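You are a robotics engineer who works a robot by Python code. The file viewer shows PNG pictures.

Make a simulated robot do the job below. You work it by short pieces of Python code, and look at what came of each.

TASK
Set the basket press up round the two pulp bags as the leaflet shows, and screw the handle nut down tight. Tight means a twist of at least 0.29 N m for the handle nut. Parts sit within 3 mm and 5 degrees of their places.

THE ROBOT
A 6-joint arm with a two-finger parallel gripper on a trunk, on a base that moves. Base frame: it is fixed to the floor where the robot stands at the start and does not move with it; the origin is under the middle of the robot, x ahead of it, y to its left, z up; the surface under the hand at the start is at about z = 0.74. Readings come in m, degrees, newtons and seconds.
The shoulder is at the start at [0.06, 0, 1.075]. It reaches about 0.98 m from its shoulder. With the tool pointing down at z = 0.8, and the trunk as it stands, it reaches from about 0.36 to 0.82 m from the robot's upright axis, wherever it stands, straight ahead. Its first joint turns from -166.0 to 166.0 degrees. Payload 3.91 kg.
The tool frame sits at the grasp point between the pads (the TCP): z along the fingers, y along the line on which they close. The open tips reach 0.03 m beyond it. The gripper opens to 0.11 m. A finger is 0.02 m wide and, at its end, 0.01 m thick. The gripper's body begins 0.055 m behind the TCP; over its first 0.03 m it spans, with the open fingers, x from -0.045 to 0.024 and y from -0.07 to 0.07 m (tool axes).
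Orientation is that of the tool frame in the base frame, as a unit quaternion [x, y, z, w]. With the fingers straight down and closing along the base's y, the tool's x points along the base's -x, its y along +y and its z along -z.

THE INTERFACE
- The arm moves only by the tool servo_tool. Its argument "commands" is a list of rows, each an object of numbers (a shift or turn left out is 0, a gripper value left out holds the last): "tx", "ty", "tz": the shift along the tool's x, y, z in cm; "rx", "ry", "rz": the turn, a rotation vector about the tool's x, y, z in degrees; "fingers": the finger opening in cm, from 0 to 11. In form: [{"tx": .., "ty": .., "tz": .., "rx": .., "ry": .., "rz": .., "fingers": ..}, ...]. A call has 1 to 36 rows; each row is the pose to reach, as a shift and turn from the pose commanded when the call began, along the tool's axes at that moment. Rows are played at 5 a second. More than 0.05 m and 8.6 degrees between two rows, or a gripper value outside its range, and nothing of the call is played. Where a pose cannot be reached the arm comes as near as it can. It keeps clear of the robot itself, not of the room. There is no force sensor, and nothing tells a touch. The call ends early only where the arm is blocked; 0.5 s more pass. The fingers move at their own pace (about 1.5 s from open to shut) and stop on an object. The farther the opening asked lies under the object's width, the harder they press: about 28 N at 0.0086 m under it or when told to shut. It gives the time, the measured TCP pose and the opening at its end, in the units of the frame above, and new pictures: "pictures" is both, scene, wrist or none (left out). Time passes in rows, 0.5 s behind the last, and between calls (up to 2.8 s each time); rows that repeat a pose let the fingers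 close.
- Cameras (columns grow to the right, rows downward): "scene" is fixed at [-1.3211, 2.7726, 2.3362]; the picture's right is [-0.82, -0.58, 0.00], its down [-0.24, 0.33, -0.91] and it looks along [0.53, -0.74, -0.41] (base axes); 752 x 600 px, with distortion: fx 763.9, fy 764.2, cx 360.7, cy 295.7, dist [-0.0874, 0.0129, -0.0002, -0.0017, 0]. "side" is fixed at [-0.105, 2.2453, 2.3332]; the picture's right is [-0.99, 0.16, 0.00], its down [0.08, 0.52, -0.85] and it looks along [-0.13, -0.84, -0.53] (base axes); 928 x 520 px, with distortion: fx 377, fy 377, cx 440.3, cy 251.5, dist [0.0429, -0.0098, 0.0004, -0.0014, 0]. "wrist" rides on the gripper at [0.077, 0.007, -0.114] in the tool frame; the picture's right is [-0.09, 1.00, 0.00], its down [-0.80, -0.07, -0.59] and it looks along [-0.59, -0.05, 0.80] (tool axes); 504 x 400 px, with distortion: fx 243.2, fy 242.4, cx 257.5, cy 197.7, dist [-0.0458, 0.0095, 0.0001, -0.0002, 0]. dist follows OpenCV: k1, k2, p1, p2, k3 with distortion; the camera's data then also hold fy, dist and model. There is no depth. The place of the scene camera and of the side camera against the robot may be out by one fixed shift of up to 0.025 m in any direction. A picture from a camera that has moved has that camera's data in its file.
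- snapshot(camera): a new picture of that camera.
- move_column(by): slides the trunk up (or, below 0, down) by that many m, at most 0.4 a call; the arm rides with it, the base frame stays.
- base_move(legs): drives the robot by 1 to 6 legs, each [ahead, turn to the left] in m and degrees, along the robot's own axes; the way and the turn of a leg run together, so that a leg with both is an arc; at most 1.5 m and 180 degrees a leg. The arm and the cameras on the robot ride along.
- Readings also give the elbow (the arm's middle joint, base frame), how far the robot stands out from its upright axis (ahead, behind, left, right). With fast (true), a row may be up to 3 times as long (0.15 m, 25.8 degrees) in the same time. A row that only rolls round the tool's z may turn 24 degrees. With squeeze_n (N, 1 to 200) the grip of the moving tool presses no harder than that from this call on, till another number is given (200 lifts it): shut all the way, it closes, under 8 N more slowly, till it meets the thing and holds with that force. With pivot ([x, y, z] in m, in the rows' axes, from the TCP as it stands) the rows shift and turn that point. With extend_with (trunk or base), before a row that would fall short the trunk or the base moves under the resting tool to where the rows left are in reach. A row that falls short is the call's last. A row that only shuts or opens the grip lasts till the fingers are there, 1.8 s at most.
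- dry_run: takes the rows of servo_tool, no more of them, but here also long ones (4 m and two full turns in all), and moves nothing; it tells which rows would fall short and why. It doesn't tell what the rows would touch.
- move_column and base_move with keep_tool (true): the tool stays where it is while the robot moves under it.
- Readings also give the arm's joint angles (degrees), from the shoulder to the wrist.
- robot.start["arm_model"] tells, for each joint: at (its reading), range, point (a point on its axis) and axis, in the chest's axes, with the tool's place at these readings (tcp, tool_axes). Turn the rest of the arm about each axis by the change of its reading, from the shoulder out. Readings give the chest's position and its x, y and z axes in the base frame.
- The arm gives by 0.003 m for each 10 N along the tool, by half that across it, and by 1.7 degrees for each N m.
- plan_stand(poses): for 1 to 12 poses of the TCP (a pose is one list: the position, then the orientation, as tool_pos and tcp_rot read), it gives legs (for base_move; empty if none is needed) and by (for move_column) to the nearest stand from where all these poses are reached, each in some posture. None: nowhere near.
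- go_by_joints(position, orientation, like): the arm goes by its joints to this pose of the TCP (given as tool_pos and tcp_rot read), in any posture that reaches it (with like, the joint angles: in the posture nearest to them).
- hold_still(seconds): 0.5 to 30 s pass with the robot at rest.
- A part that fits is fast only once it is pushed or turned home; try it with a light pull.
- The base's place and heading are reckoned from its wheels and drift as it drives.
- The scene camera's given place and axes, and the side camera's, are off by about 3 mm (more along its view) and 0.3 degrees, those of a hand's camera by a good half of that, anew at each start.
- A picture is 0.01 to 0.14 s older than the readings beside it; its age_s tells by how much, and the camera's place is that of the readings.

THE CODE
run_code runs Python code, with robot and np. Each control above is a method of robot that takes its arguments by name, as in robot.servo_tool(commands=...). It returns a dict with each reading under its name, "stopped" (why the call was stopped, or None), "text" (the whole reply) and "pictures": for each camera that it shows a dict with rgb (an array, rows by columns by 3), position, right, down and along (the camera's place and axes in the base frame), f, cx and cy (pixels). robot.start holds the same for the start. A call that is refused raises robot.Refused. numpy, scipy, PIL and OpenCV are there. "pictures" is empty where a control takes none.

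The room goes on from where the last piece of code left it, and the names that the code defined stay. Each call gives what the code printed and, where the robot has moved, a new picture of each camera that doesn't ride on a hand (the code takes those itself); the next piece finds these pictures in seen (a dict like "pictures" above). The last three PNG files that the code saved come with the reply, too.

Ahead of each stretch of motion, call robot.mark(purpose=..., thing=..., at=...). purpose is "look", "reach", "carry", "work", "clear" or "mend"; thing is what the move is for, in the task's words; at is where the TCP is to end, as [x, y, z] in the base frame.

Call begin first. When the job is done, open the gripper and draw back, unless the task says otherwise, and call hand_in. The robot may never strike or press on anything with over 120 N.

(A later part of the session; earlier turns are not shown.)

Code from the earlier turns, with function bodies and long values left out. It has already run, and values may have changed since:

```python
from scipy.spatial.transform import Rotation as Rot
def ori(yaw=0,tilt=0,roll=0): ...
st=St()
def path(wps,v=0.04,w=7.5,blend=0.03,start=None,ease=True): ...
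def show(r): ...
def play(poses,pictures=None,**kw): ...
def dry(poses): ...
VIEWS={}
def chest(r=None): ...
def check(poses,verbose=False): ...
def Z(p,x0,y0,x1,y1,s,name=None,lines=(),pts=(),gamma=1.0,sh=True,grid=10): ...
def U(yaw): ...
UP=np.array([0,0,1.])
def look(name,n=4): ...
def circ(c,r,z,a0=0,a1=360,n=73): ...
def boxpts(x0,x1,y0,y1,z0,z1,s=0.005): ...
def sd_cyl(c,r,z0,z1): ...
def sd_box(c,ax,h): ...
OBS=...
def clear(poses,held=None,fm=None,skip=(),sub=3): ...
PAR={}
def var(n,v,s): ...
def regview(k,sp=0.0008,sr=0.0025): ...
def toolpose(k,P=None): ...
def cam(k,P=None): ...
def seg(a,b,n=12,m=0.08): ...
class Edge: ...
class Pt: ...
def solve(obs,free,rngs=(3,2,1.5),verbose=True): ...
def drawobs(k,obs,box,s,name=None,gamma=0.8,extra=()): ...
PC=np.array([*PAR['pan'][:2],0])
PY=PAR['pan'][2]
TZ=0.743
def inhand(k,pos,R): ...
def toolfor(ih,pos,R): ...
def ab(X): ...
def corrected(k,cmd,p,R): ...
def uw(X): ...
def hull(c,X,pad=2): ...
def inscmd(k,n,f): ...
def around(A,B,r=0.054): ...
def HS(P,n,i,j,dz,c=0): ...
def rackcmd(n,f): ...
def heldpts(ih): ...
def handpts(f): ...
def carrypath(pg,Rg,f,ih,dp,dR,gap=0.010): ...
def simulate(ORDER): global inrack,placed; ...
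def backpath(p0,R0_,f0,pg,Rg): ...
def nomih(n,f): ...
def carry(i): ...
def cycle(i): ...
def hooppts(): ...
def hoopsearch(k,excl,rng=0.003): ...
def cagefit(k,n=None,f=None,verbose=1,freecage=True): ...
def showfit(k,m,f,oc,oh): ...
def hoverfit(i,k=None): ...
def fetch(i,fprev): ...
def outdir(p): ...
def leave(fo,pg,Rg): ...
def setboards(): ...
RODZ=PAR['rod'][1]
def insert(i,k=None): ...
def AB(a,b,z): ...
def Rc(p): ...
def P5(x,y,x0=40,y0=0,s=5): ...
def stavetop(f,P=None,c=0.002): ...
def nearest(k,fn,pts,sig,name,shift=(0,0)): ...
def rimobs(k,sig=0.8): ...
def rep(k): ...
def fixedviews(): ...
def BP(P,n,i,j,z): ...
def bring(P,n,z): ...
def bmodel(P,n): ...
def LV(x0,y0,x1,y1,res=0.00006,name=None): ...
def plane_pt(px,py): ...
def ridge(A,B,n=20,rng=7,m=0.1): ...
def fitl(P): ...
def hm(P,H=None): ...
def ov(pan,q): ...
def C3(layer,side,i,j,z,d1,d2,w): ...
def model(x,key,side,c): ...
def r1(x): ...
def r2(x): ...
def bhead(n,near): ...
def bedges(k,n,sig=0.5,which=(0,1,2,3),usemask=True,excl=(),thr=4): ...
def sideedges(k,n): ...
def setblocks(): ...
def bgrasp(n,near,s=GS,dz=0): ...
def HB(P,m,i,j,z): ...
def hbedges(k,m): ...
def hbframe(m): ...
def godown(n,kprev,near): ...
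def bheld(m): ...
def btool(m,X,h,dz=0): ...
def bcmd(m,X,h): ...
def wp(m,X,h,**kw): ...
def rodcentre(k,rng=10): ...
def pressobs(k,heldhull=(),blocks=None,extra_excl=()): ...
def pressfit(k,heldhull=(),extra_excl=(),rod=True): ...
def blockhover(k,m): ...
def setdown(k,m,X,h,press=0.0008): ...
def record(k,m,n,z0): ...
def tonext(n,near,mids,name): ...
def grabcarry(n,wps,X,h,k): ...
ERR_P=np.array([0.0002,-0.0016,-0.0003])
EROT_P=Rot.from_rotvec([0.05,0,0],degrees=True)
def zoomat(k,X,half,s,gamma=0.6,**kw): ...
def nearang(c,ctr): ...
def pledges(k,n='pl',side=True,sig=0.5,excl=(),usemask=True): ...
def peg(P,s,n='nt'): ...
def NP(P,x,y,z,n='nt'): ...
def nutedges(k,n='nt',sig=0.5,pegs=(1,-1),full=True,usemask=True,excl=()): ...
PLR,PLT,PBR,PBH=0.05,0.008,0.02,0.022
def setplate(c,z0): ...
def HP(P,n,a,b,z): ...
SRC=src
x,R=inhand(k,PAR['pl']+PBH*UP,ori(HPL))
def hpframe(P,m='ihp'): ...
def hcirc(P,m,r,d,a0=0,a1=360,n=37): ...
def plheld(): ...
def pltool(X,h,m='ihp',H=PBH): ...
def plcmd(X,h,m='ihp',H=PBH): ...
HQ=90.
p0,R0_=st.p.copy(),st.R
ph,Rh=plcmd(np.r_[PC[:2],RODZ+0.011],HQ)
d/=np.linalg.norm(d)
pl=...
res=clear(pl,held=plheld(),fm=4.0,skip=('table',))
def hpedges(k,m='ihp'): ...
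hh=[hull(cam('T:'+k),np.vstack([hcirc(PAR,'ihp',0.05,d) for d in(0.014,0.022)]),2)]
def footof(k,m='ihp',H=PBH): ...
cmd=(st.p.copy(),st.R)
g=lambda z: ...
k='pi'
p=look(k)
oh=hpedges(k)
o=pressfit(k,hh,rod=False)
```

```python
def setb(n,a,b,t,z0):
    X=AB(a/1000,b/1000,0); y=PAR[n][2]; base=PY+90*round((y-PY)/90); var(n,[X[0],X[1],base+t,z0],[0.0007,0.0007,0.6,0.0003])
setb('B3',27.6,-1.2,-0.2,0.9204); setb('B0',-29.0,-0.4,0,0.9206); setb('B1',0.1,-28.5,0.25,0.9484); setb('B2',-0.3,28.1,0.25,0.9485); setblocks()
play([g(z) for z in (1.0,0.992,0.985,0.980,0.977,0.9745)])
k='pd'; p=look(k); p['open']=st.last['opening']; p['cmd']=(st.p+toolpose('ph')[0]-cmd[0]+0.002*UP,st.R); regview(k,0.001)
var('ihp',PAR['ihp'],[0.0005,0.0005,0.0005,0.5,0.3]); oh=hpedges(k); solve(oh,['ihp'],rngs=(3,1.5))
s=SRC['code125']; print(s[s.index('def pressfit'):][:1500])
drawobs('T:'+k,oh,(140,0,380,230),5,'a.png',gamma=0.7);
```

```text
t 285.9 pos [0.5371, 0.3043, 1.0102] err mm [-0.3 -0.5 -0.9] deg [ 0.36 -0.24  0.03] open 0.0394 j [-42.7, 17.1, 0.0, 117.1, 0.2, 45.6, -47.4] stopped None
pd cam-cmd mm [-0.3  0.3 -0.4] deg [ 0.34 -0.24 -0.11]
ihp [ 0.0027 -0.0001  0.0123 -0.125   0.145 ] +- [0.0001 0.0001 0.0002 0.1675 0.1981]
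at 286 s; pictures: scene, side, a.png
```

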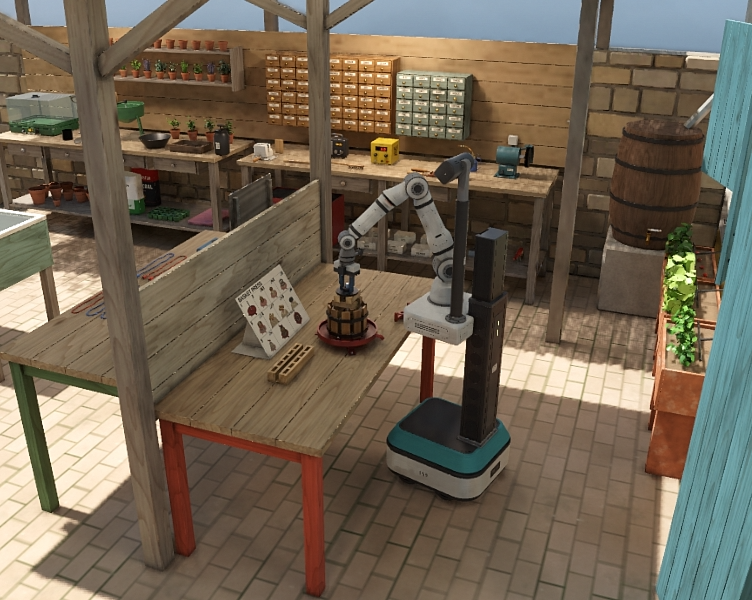

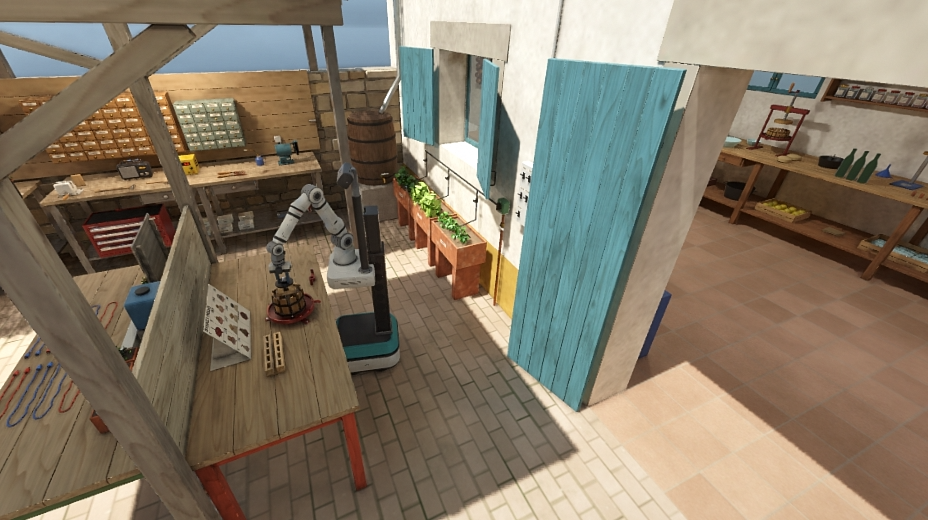

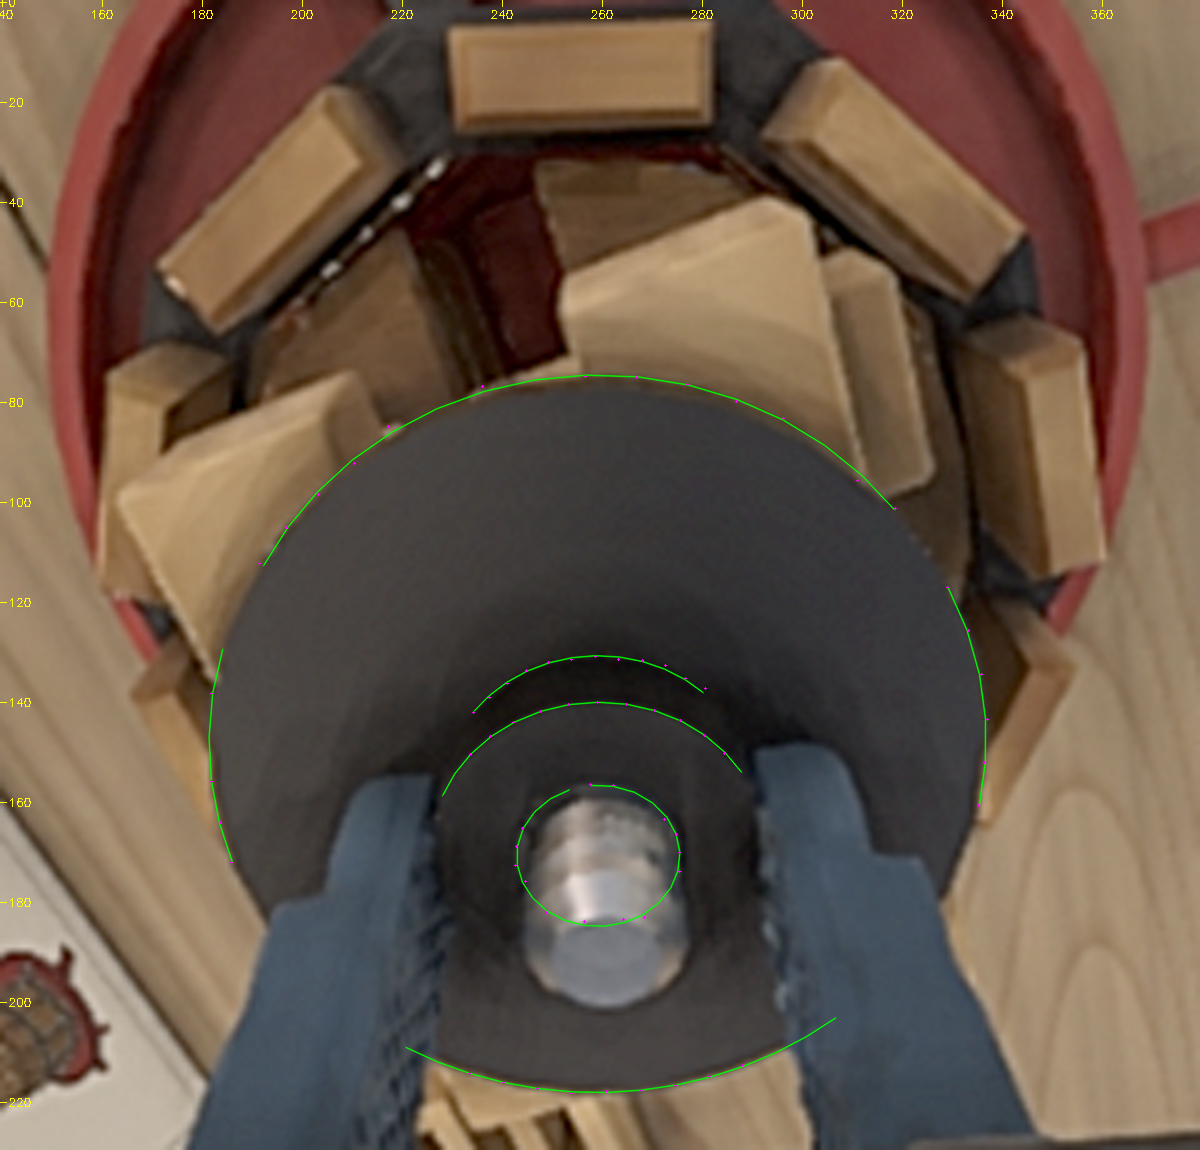

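```python
def viewfit(k,hh=(),rod=True,rng=10,extra=()):
    rc=rodcentre(k,rng) if rod else None; pr=[]
    if rc is not None:
        pr=[Pt(k,lambda P,c:np.r_[P['pan'][:2],P['rod'][1]],rc,0.6,'rodtop')]; solve(pr,['v_'+k],rngs=(0,),verbose=0)
    o,ob=pressobs(k,hh); c=cam(k); ok=[]
    for e in ob:   # block edges only where no side face shows beyond them
        X=e.fn(PAR,c); n=e.name.split('e')[0]; ctr=BP(PAR,n,0,0,1); mid=X.mean(0); out=(mid-ctr)*[1,1,0]
        if (c['position']-mid)@out<0: ok.append(e)
    o=[e for e in o if not e.name.startswith('h')]+pr+ok+list(extra)
    solve(o,['v_'+k],rngs=(3,2,1.5),verbose=0)
    p,R=toolpose(k); print('tool',ab(p),'true-cmd',((p-st.p)*1000).round(1),(R*st.R.inv()).as_rotvec(degrees=True).round(2)); return o
o=viewfit('pd',hh); footof('pd'); drawobs('pd',o,(140,0,380,230),5,'a.png',gamma=0.7,extra=[circ(PC,0.006,RODZ)]);
```

```text
tool [   2.    -1.  1010.8] true-cmd [-0.  -1.2 -0.3] [ 0.29 -0.23  0.02]
foot [ -0.5  -0.5 976.5] xy [ 0.6 -0.4] tilt [-0.14 -0.22]
at 286 s; pictures: a.png
```

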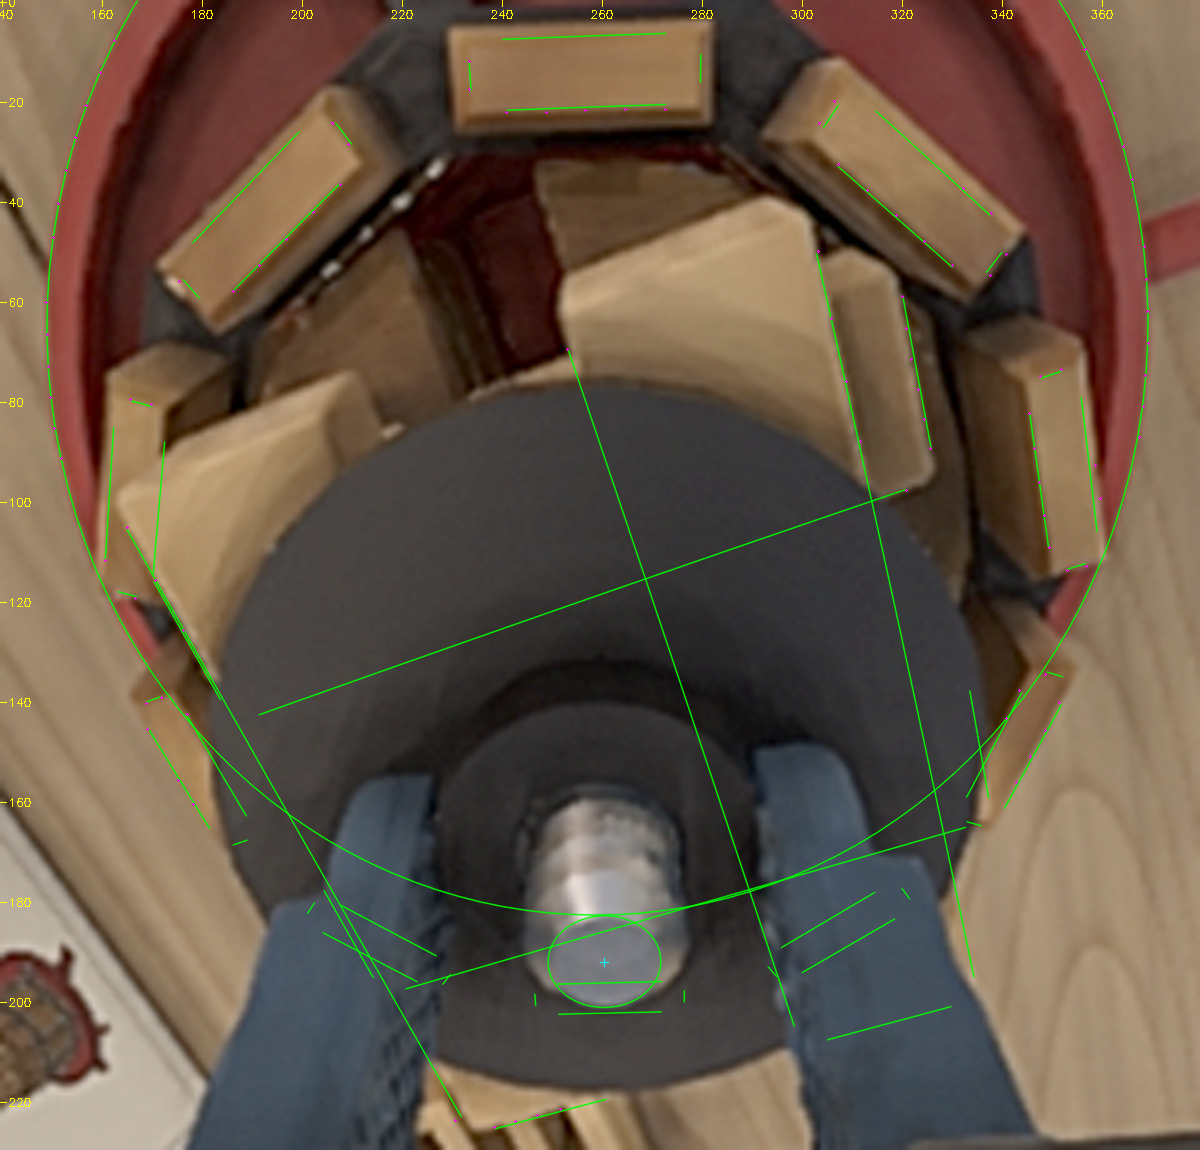

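```python
PZ=0.9765; setplate(PC.copy(),PZ)
def setnut(n='nt'):
    x,y,z,t=PAR[n]; OBS.pop('nut',None); c=np.array([x,y,z])
    OBS['hub']=sd_cyl(c,0.02,z,z+0.027); OBS['arms']=sd_box(c+0.016*UP,[U(t),U(t+90),UP],[0.064,0.007,0.006])
    for s in(1,-1): OBS['peg%d'%s]=sd_cyl(c+s*0.064*U(t),0.008,z+0.01,z+0.0525)
setnut(); BACK=0.09; HN=94.6
p0,R0_=st.p.copy(),st.R; p1=p0-0.0008*outdir(p0)
pv=np.r_[PAR['nt'][:2],0.85]+np.array([BACK,0,0])
pl=path([dict(p=p1+0.015*UP,v=0.018),dict(p=p1+0.045*UP+[0,-0.004,0],v=0.03),dict(p=p1+0.058*UP+[0.004,-0.04,0],v=0.04),dict(p=np.array([0.55,0.15,1.03])),dict(p=np.array([0.55,0.01,0.90]),R=ori(HN)),dict(p=pv)],start=(p1,R0_,5.6),v=0.044,w=8)
check(pl); st.f=5.6; res=clear(pl); st.f=0; dry(pl); assert min(v[0] for v in res.values())>0.0015
robot.mark(purpose='clear',thing='round plate',at=[float(x) for x in pl[2][0]])
play([(p0,R0_,5.6)]+pl[:3])
k='s5'; p=look(k); p['open']=st.last['opening']; p['cmd']=(st.p+ERR_P,st.R); regview(k,0.001)
rest=pl[3:]
var('pl',np.r_[PC[:2],PZ],[0.001,0.001,0.001]); ph_=[hull(cam(k),np.vstack([circ(PC,0.05,PZ),circ(PC,0.05,PZ+0.008)]),2)]
o=viewfit(k,ph_); rodh=[hull(cam(k),np.vstack([circ(PC,0.0095,0.9985,n=16),circ(PC,0.0095,RODZ,n=16)]),2)]
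op=pledges(k,excl=rodh); solve(op,['pl'],rngs=(3,1.5),verbose=2); print('plate',ab(PAR['pl']))
drawobs(k,o+op,(0,0,504,240),3.8,'a.png',gamma=0.7);
```

```text
rows 13 margin 7.8 max joint step 6.1 end [   6.   28.    0.  139.    0.   12. -101.]
clear: fing/plate 4.8@0, fing/boss 7.8@0, fing/B1 12.9@0, fing/B2 13.0@0, fing/rod 18.5@0
every row is in reach
t 287.6 pos [0.5366, 0.2782, 1.0623] err mm [-2.4 -1.9 -1. ] deg [ 0.2  -0.08 -0.05] open 0.0555 j [-40.3, 10.9, 0.0, 116.3, -0.1, 53.0, -49.6] stopped None
s5 cam-cmd mm [-0.9 -0.7 -1.3] deg [-0.07 -0.16 -0.06]
tool [ -23.     5.1 1062.4] true-cmd [-1.2 -2.3 -1. ] [-0.06 -0.07  0.03]
pl [0.5376 0.3009 0.9759] +- [0.0001 0.0002 0.0004]
   s5 rimfar 14 mean 0.08 rms 0.21
   s5 bosstop 16 mean -0.22 rms 0.43
   s5 bossfar 8 mean -0.01 rms 0.12
   s5 bossfoot 12 mean 0.28 rms 0.30
   s5 rimfoot 15 mean -0.11 rms 0.27
plate [ -0.6  -0.6 975.9]
at 288 s; pictures: scene, side, a.png
```

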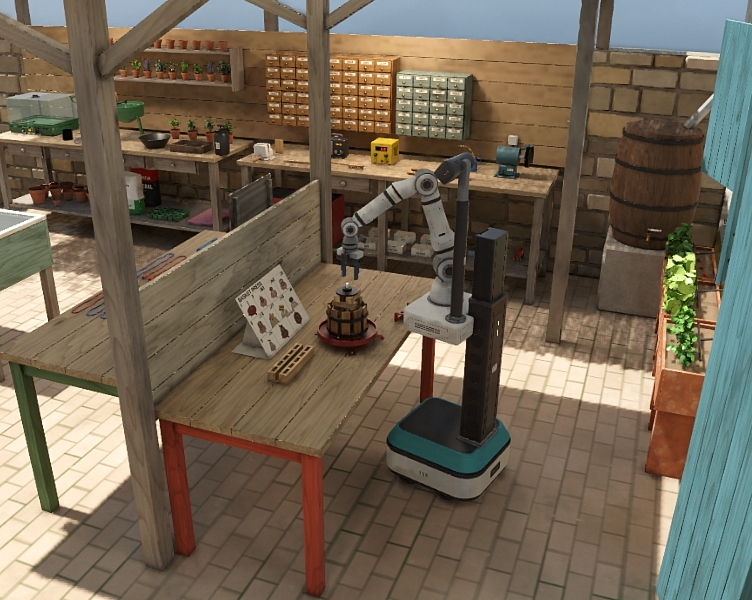

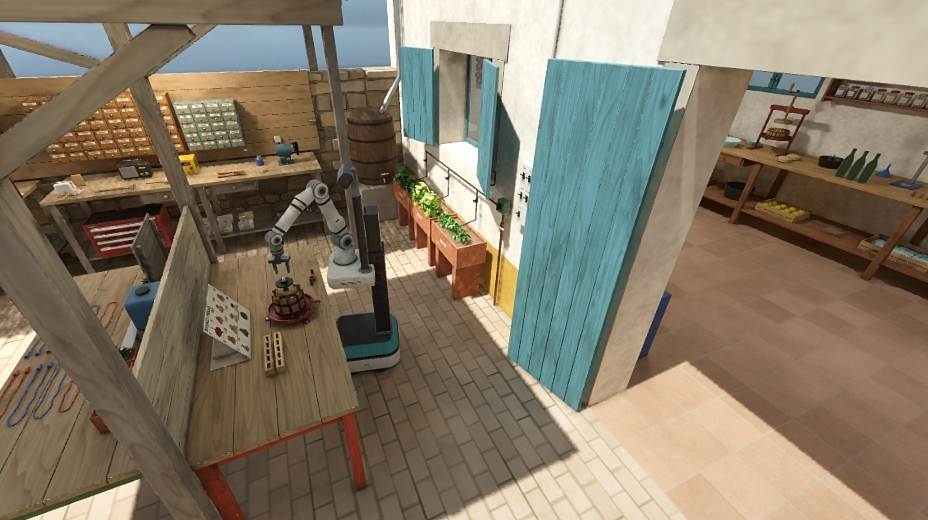

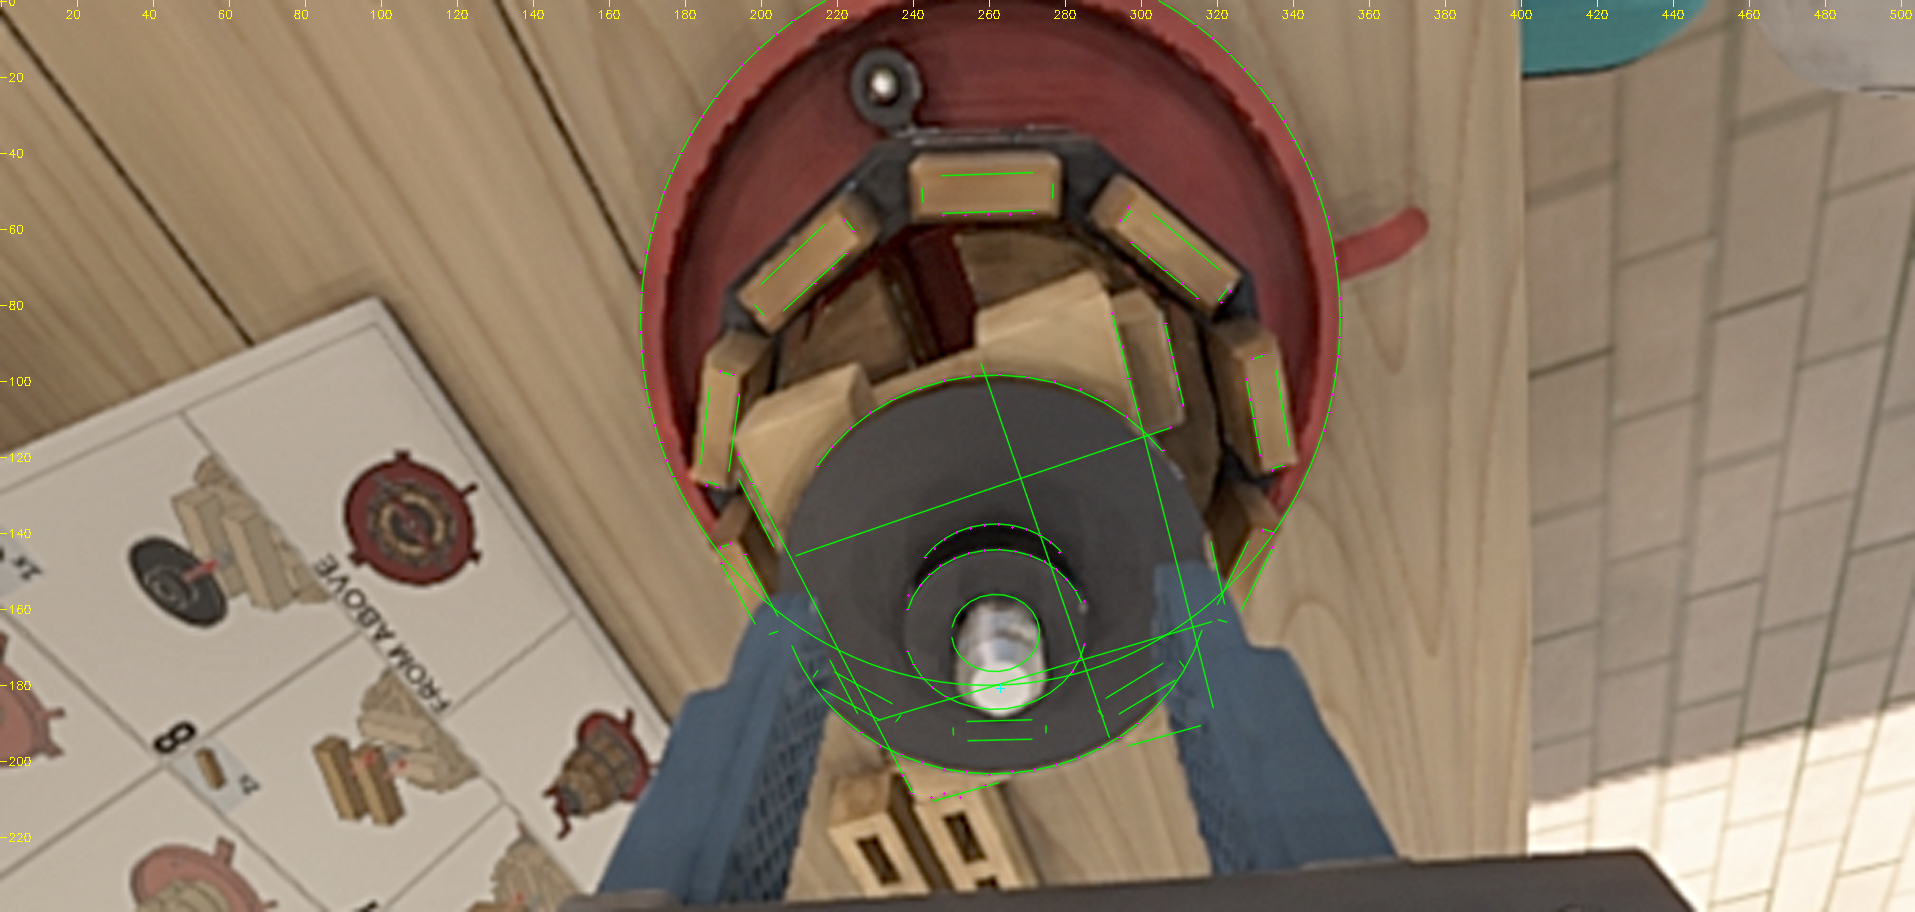

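```python
robot.mark(purpose='reach',thing='handle nut',at=[float(PAR['nt'][0]),float(PAR['nt'][1]),0.772])
play(rest); r0=st.last
r=robot.base_move(legs=[[-BACK,0]]); print(r['text'])
c0,Rc0=chest(r0); c1,Rc1=chest(r)
print('chest move',c1-c0,(Rc1*Rc0.inv()).as_rotvec(degrees=True),'base',np.array(r['robot x, y, heading'])-r0['robot x, y, heading'],'tool move',np.array(r['tool_pos'])-r0['tool_pos'])
dR=Rc1*Rc0.inv(); st.p=c1+dR.apply(st.p-c0); st.R=dR*st.R; st.last=r; show(r)
def outdir(p): d=(np.array(p)-[0.12,0,0])*[1,1,0]; return d/np.linalg.norm(d)
k='na'; p=look(k); p['open']=st.last['opening']; regview(k)
NT0=PAR['nt'].copy()
Z(cam(k),130,0,390,240,4,'a.png',gamma=0.8,lines=[circ(NT0,0.02,TZ+0.027)]+[circ(peg(PAR,s),0.008,TZ+0.0505) for s in(1,-1)]);
```

```text
t 290.1 pos [0.5469, -0.0367, 0.8483] err mm [-1.2 -2.  -1.7] deg [ 0.01 -0.32 -0.14] open 0.0555 j [6.3, 28.8, 0.0, 139.2, 0.0, 11.7, -100.7] stopped None
time_s: 291.4
tool_pos: [0.4571, -0.0365, 0.848]
tcp_rot: [0.734, -0.679, 0.004, -0.001]
opening: 0.0555
joint angles: [6.2, 28.7, 0.0, 139.2, -0.4, 11.7, -100.2]
elbow: [0.3416, -0.0258, 1.4085]
trunk travel left (down, up): [-0.5, 0.11]
robot x, y, heading: [0.0589, 0.0004, 0.0]
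stands out: [0.455, 0.26, 0.263, 0.263]
chest position: [0.0578, -0.0002, 1.0744]
chest axes: [[1.0, 0.0012, 0.0006], [-0.0012, 1.0, 0.0], [-0.0006, 0.0, 1.0]]
chest move [-0.092   0.0007 -0.0007] [ 0.0115 -0.0344  0.    ] base [-0.0883 -0.0015  0.2   ] tool move [-0.0898  0.0002 -0.0003]
t 291.4 pos [0.4571, -0.0365, 0.848] err mm [ 0.9 -2.6 -1.5] deg [-0.24 -0.38 -0.14] open 0.0555 j [6.2, 28.7, 0.0, 139.2, -0.4, 11.7, -100.2] stopped None
na cam-cmd mm [ 1.5 -2.2 -0.5] deg [-0.29 -0.28 -0.23]
at 291 s; pictures: scene, side, a.png
```

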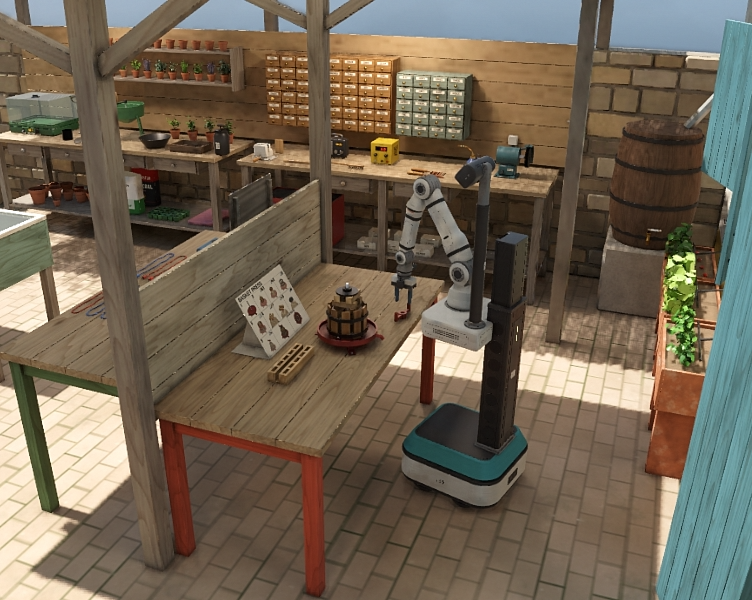

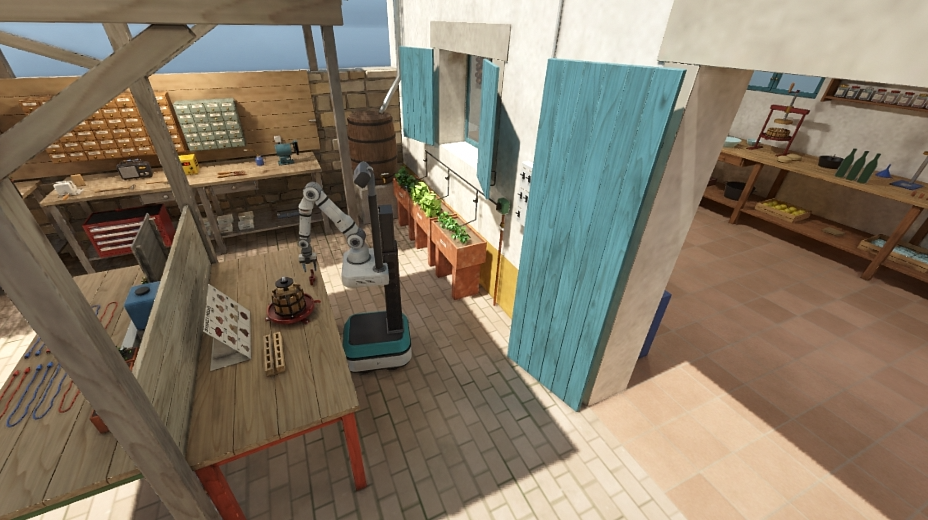

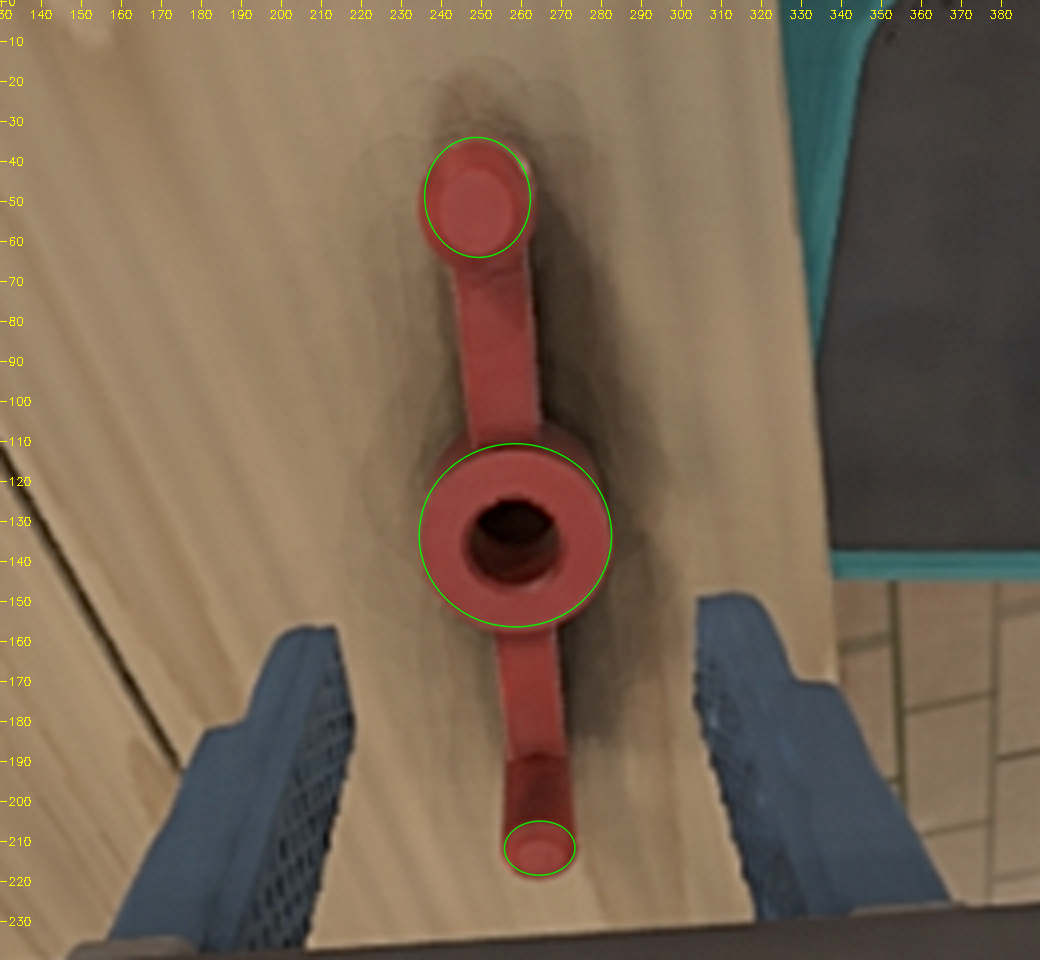

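```python
st.p=rest[-1][0]+np.array([-0.0901,0.0002,0]); st.R=rest[-1][1]; VIEWS['na']['cmd']=(st.p.copy(),st.R); regview('na')
var('nt0',NT0,[0.002,0.002,0.0003,1]); var('nt',NT0+[0,0.001,0,0],[0.004,0.004,0.0003,2]); var('ntg',[0.02,0.0268,0.0098,0.0642,0.0085,0.0526,0.0097,0.007,0.0219],[0.0003,0.001,0.0005,0.001,0.0005,0.001,0.001,0.0005,0.001])
def nutedges2(k,n='nt',sig=0.5,usemask=True,excl=(),pegs=(1,-1)):
    c0=cam(k); a=nearang(c0,PAR[n]); G='ntg'; kw=dict(sig=sig,usemask=usemask,excl=excl); t=PAR[n][3]
    E=[Edge(k,lambda P,c:circ(P[n],P[G][0],P[n][2]+P[G][1]-0.0004,a+70,a+290,30),name='hubtop',**kw),
       Edge(k,lambda P,c:circ(P[n],P[G][2],P[n][2]+P[G][1]-0.001,a-60,a+60,10),name='hole',**kw)]
    for s in pegs:
        ap=nearang(c0,peg(PAR,s,n))
        E.append(Edge(k,lambda P,c,s=s,ap=ap:circ(peg(P,s,n),P[G][4],P[n][2]+P[G][5]-0.0025,ap+85,ap+275,14),name='pegtop%d'%s,**kw))
        for q in(1,-1): E.append(Edge(k,lambda P,c,s=s,q=q:seg(NP(P,s*0.03,q*P[G][7],P[G][8]-0.0004,n),NP(P,s*0.05,q*P[G][7],P[G][8]-0.0004,n),8,0),name='arm',**kw))
    return E
oa=nutedges2('na'); solve(oa,['nt'],rngs=(4,2),verbose=1)
on=nutedges('b0a','nt0',pegs=(-1,))+nutedges('d6','nt0',pegs=(1,))+nutedges('h6','nt0',pegs=(1,))
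solve(oa+on,['nt','nt0','ntg'],rngs=(2,1.5,1.5),verbose=1)
drawobs('na',oa,(200,20,320,230),5.5,'a.png');
```

```text
nt [ 0.4585 -0.033   0.7428 94.9491] +- [0.0001 0.0001 0.0002 0.0796]
nt [ 0.4585 -0.0331  0.743  94.9358] +- [0.0001 0.0002 0.0003 0.0801]
nt0 [ 0.4581 -0.0347  0.743  94.613 ] +- [0.0001 0.0001 0.0002 0.0881]
ntg [0.02   0.0269 0.0098 0.0641 0.0085 0.0522 0.0099 0.0069 0.0219] +- [0.0001 0.0003 0.0001 0.0001 0.0001 0.0003 0.0003 0.0001 0.0003]
at 291 s; pictures: a.png
```

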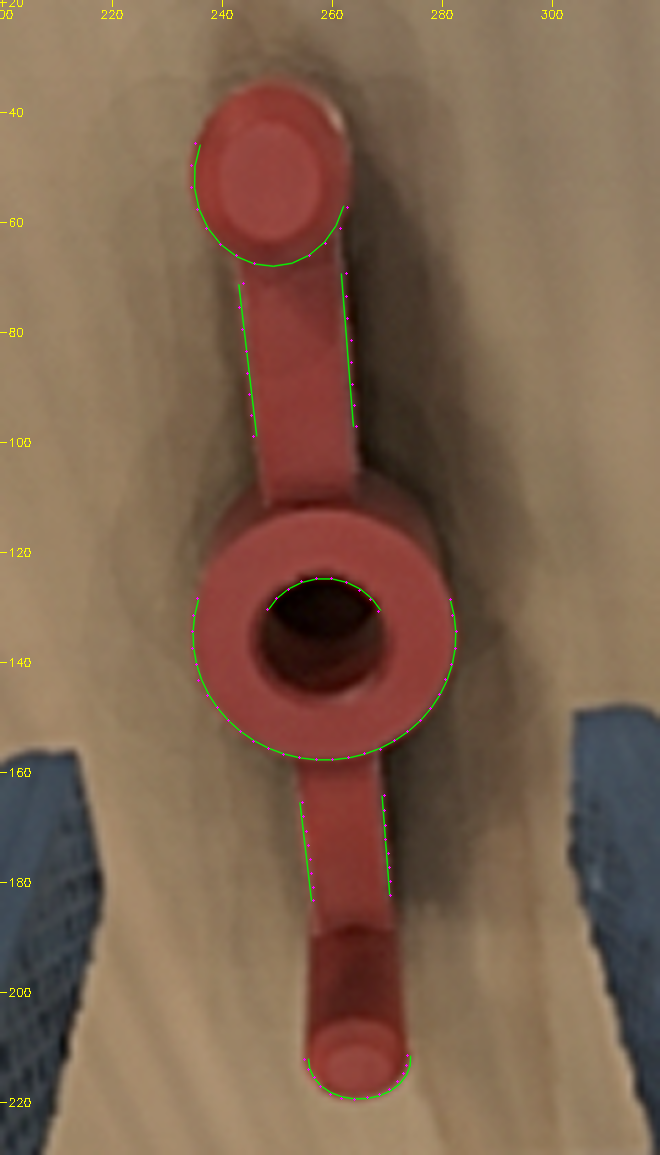

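```python
setnut(); HN=PAR['nt'][3]
pg,Rg=corrected('na',VIEWS['na']['cmd'],np.r_[PAR['nt'][:2],TZ+0.004+0.0245],ori(HN))
pl=path([dict(p=pg+0.035*UP,R=Rg,v=0.032),dict(p=pg,v=0.02)]); check(pl); clear(pl); play(pl)
k='nb'; p=look(k); p['open']=st.last['opening']; p['cmd']=(st.p+toolpose('na')[0]-VIEWS['na']['cmd'][0],st.R); regview(k)
var('nt',PAR['nt'],[0.0003,0.0003,0.0002,0.2]); ob_=nutedges2(k); solve(ob_,['v_'+k,'nt'],rngs=(4,2,1.5),verbose=2)
NH=0.0269
x,R=inhand(k,PAR['nt'][:3]+NH*UP,ori(HN)); print('hub top in hand',(x*1000).round(1),R.as_rotvec(degrees=True).round(2),'true-cmd',((toolpose(k)[0]-st.p)*1000).round(1))
drawobs(k,ob_,(130,0,390,240),4,'a.png');
```

```text
rows 5 margin 8.4 max joint step 4.3 end [   5.   42.    0.  136.    4.    2. -105.]
clear: fing/table 4.8@4, fing/hub 7.5@4, fing/arms 20.5@4, body/peg1 35.6@4
t 292.8 pos [0.4595, -0.0343, 0.7718] err mm [ 0.6 -2.4 -0.7] deg [-0.32 -0.58 -0.12] open 0.0555 j [5.7, 42.3, 0.0, 136.9, -2.3, 0.5, -98.2] stopped None
nb cam-cmd mm [ 1.6 -1.2 -0.5] deg [-0.36 -0.49 -0.19]
v_nb [-0.0001  0.0012 -0.0008  0.0037 -0.0017  0.0011] +- [0.0003 0.0003 0.0003 0.0022 0.0022 0.0021]
nt [ 0.4585 -0.0333  0.743  94.8136] +- [0.0003 0.0003 0.0002 0.1286]
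   nb hubtop 29 mean -0.04 rms 0.21
   nb hole 9 mean -0.28 rms 0.33
   nb arm 3 mean 0.33 rms 0.34
   nb arm 3 mean 0.07 rms 0.82
   nb pegtop-1 12 mean -0.55 rms 0.71
   nb arm 8 mean -0.41 rms 0.42
   nb arm 7 mean -0.12 rms 0.57
hub top in hand [0.9 0.9 1. ] [-0.22  0.14  0.08] true-cmd [ 0.5 -0.4 -1.5]
at 293 s; pictures: scene, side, a.png
```

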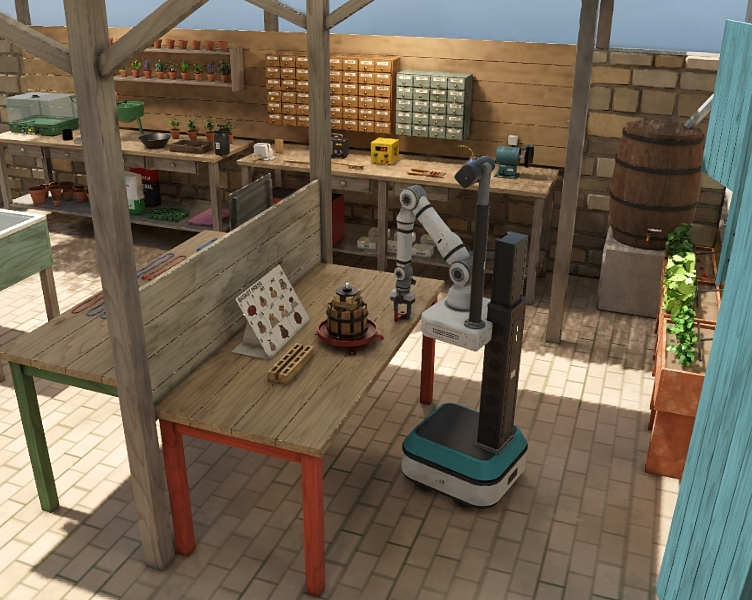

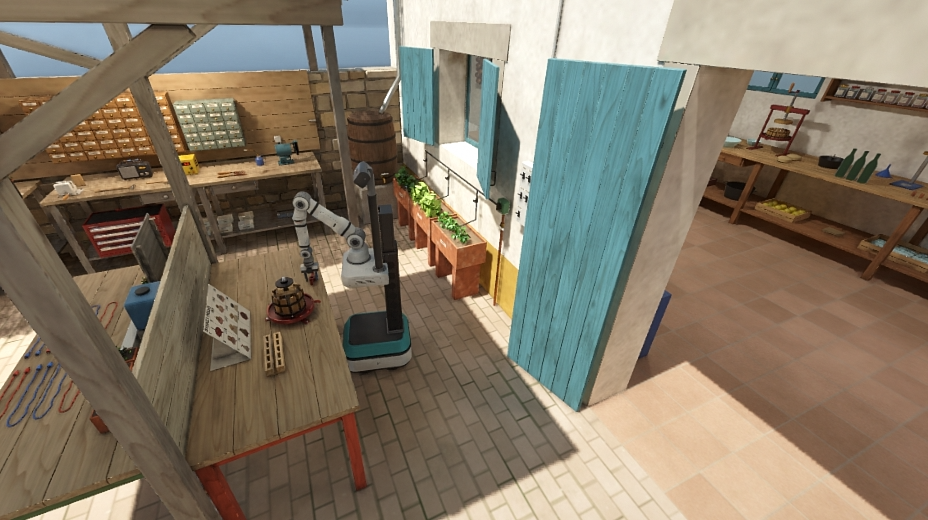

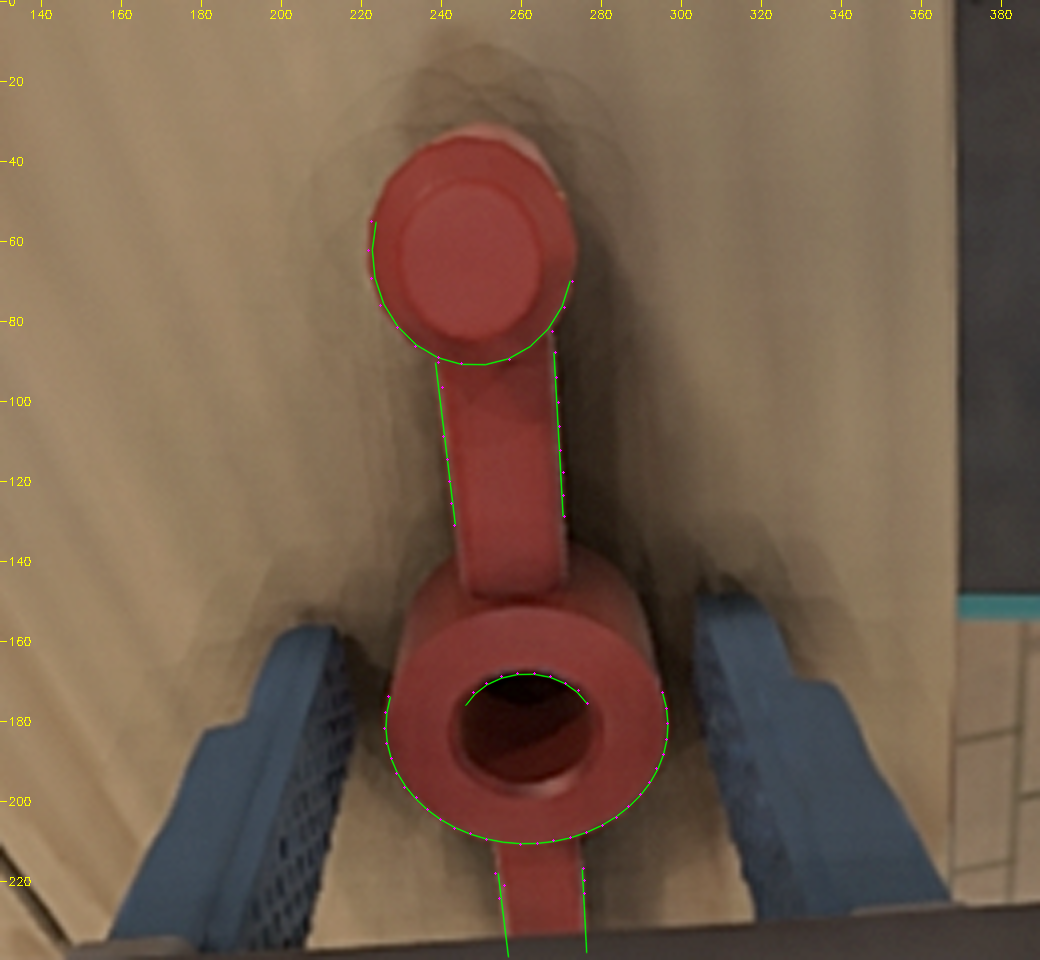

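```python
var('ihn',[x[0],0,x[2],0,0,0],[0.001,0.0005,0.001,0.6,0.4,3])   # hub top middle in the hand; tilts about y, x; turn
def hnframe(P,m='ihn'): v=P[m]; return v[:3].copy(),Rot.from_rotvec(np.radians([v[4],v[3],0]))*Rot.from_euler('z',v[5],degrees=True)
def HNp(P,X,m='ihn'): o_,R_=hnframe(P,m); return o_+R_.apply(np.array(X,float))
def ncirc(P,cx,r,d,a0=0,a1=360,n=37,m='ihn'):
    a=np.radians(np.linspace(a0,a1,n)); return HNp(P,np.c_[cx+r*np.cos(a),r*np.sin(a),np.full(n,d)],m)
def nheld(): return np.vstack([ncirc(PAR,0,r,NH) for r in(0.02,0.015,0.01)]+[HNp(PAR,boxpts(-0.0725,0.0725,-0.008,0.008,0.005,0.017,0.004))])
def ntool(X,h):
    o_,R_=hnframe(PAR); v=PAR['ihn']; return toolfor((o_,Rot.from_rotvec(np.radians([v[4],v[3],0]))),np.array(X)+UP*NH,ori(h))
for q in('hub','arms','peg1','peg-1'): OBS.pop(q,None)
HS=195.
p0,R0_=st.p.copy(),st.R; ph,Rh=ntool(np.r_[PC[:2],RODZ+0.011],HS); ph=ph-np.array([0,-0.0005,-0.0015])
pl=path([dict(p=p0+0.012*UP-0.001*outdir(p0),v=0.016),dict(p=p0+0.06*UP+[0.004,0.003,0],v=0.034),dict(p=np.array([0.485,0.015,0.95]),R=ori(112)),dict(p=np.array([0.515,0.14,1.065]),R=ori(152)),dict(p=ph+0.02*UP+[-0.004,-0.03,0],R=ori(HS-6),v=0.04),dict(p=ph+0.011*UP+[0,-0.004,0],R=Rh,v=0.022),dict(p=ph,v=0.012)],start=(p0,R0_,0),v=0.043,w=8)
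check(pl); res=clear(pl,held=nheld(),fm=4.0,skip=('table',)); dry(pl); assert min(v[0] for v in res.values())>0.006
play([(p0,R0_,0)]); assert 0.036<st.last['opening']<0.042
robot.mark(purpose='carry',thing='handle nut',at=[float(v) for v in ntool(np.r_[PC[:2],RODZ-0.004],HS)[0]])
play(pl)
k='nh'; p=look(k); p['open']=st.last['opening']; p['cmd']=(st.p+[0,-0.0005,-0.0015],st.R); regview(k,0.002)
def hnedges(k):
    t='T:'+k; G=PAR['ntg']
    E=[Edge(t,lambda P,c:ncirc(P,0,0.02,0.0004,125,235,18),name='hubfar'),Edge(t,lambda P,c:ncirc(P,0,0.02,0.0004,-60,60,14),name='hubnear',thr=2),
       Edge(t,lambda P,c:ncirc(P,0,0.0098,0.001,-60,60,10),name='hole'),
       Edge(t,lambda P,c:ncirc(P,G[3],0.0086,NH-G[5]+0.0025,50,130,8),name='peg'),Edge(t,lambda P,c:ncirc(P,G[3],0.0086,NH-G[5]+0.0025,230,310,8),name='peg'),
       Edge(t,lambda P,c:ncirc(P,G[3],0.0056,NH-G[5],0,340,18),name='pegflat',thr=1.5,sig=0.8)]
    for q in(1,-1): E.append(Edge(t,lambda P,c,q=q:seg(HNp(P,[0.026,q*0.0069,NH-0.0215]),HNp(P,[0.05,q*0.0069,NH-0.0215]),8,0),name='arm'))
    return E
oh=hnedges(k); solve(oh,['ihn'],rngs=(4,2,1.5),verbose=2)
drawobs('T:'+k,oh,(0,0,504,240),3.8,'a.png',gamma=0.7);
```

```text
rows 19 margin 9.2 max joint step 6.7 end [ -36.   22.    0.  101.   -0.   57. -159.]
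clear: held/rod 12.5@18, fing/rod 19.0@18, held/boss 33.6@18, fing/boss 37.0@18
every row is in reach
t 293.8 pos [0.4591, -0.0347, 0.7716] err mm [ 0.2 -2.8 -0.9] deg [-0.32 -0.58 -0.12] open 0.0398 j [5.8, 42.3, 0.0, 136.9, -2.6, 0.6, -98.0] stopped None
t 298.1 pos [0.5339, 0.2999, 1.0589] err mm [-2.2 -1.7 -1.1] deg [-0.07 -0.36 -0.18] open 0.0398 j [-35.8, 21.2, 0.0, 101.7, -0.4, 56.8, -158.8] stopped None
nh cam-cmd mm [-0.4 -0.3  0.2] deg [-0.15 -0.45 -0.23]
ihn [ 0.0014  0.0001 -0.0001  1.1543  0.0403  0.0611] +- [0.0001 0.0001 0.0002 0.188  0.2146 0.1666]
   T:nh hubfar 12 mean 0.09 rms 0.29
   T:nh hubnear 9 mean -0.07 rms 0.26
   T:nh hole 5 mean 0.97 rms 1.01
   T:nh peg 7 mean 0.19 rms 0.25
   T:nh peg 8 mean 0.10 rms 0.33
   T:nh pegflat 18 mean -0.32 rms 0.42
   T:nh arm 8 mean -0.36 rms 0.39
   T:nh arm 7 mean 0.45 rms 0.48
at 298 s; pictures: scene, side, a.png
```

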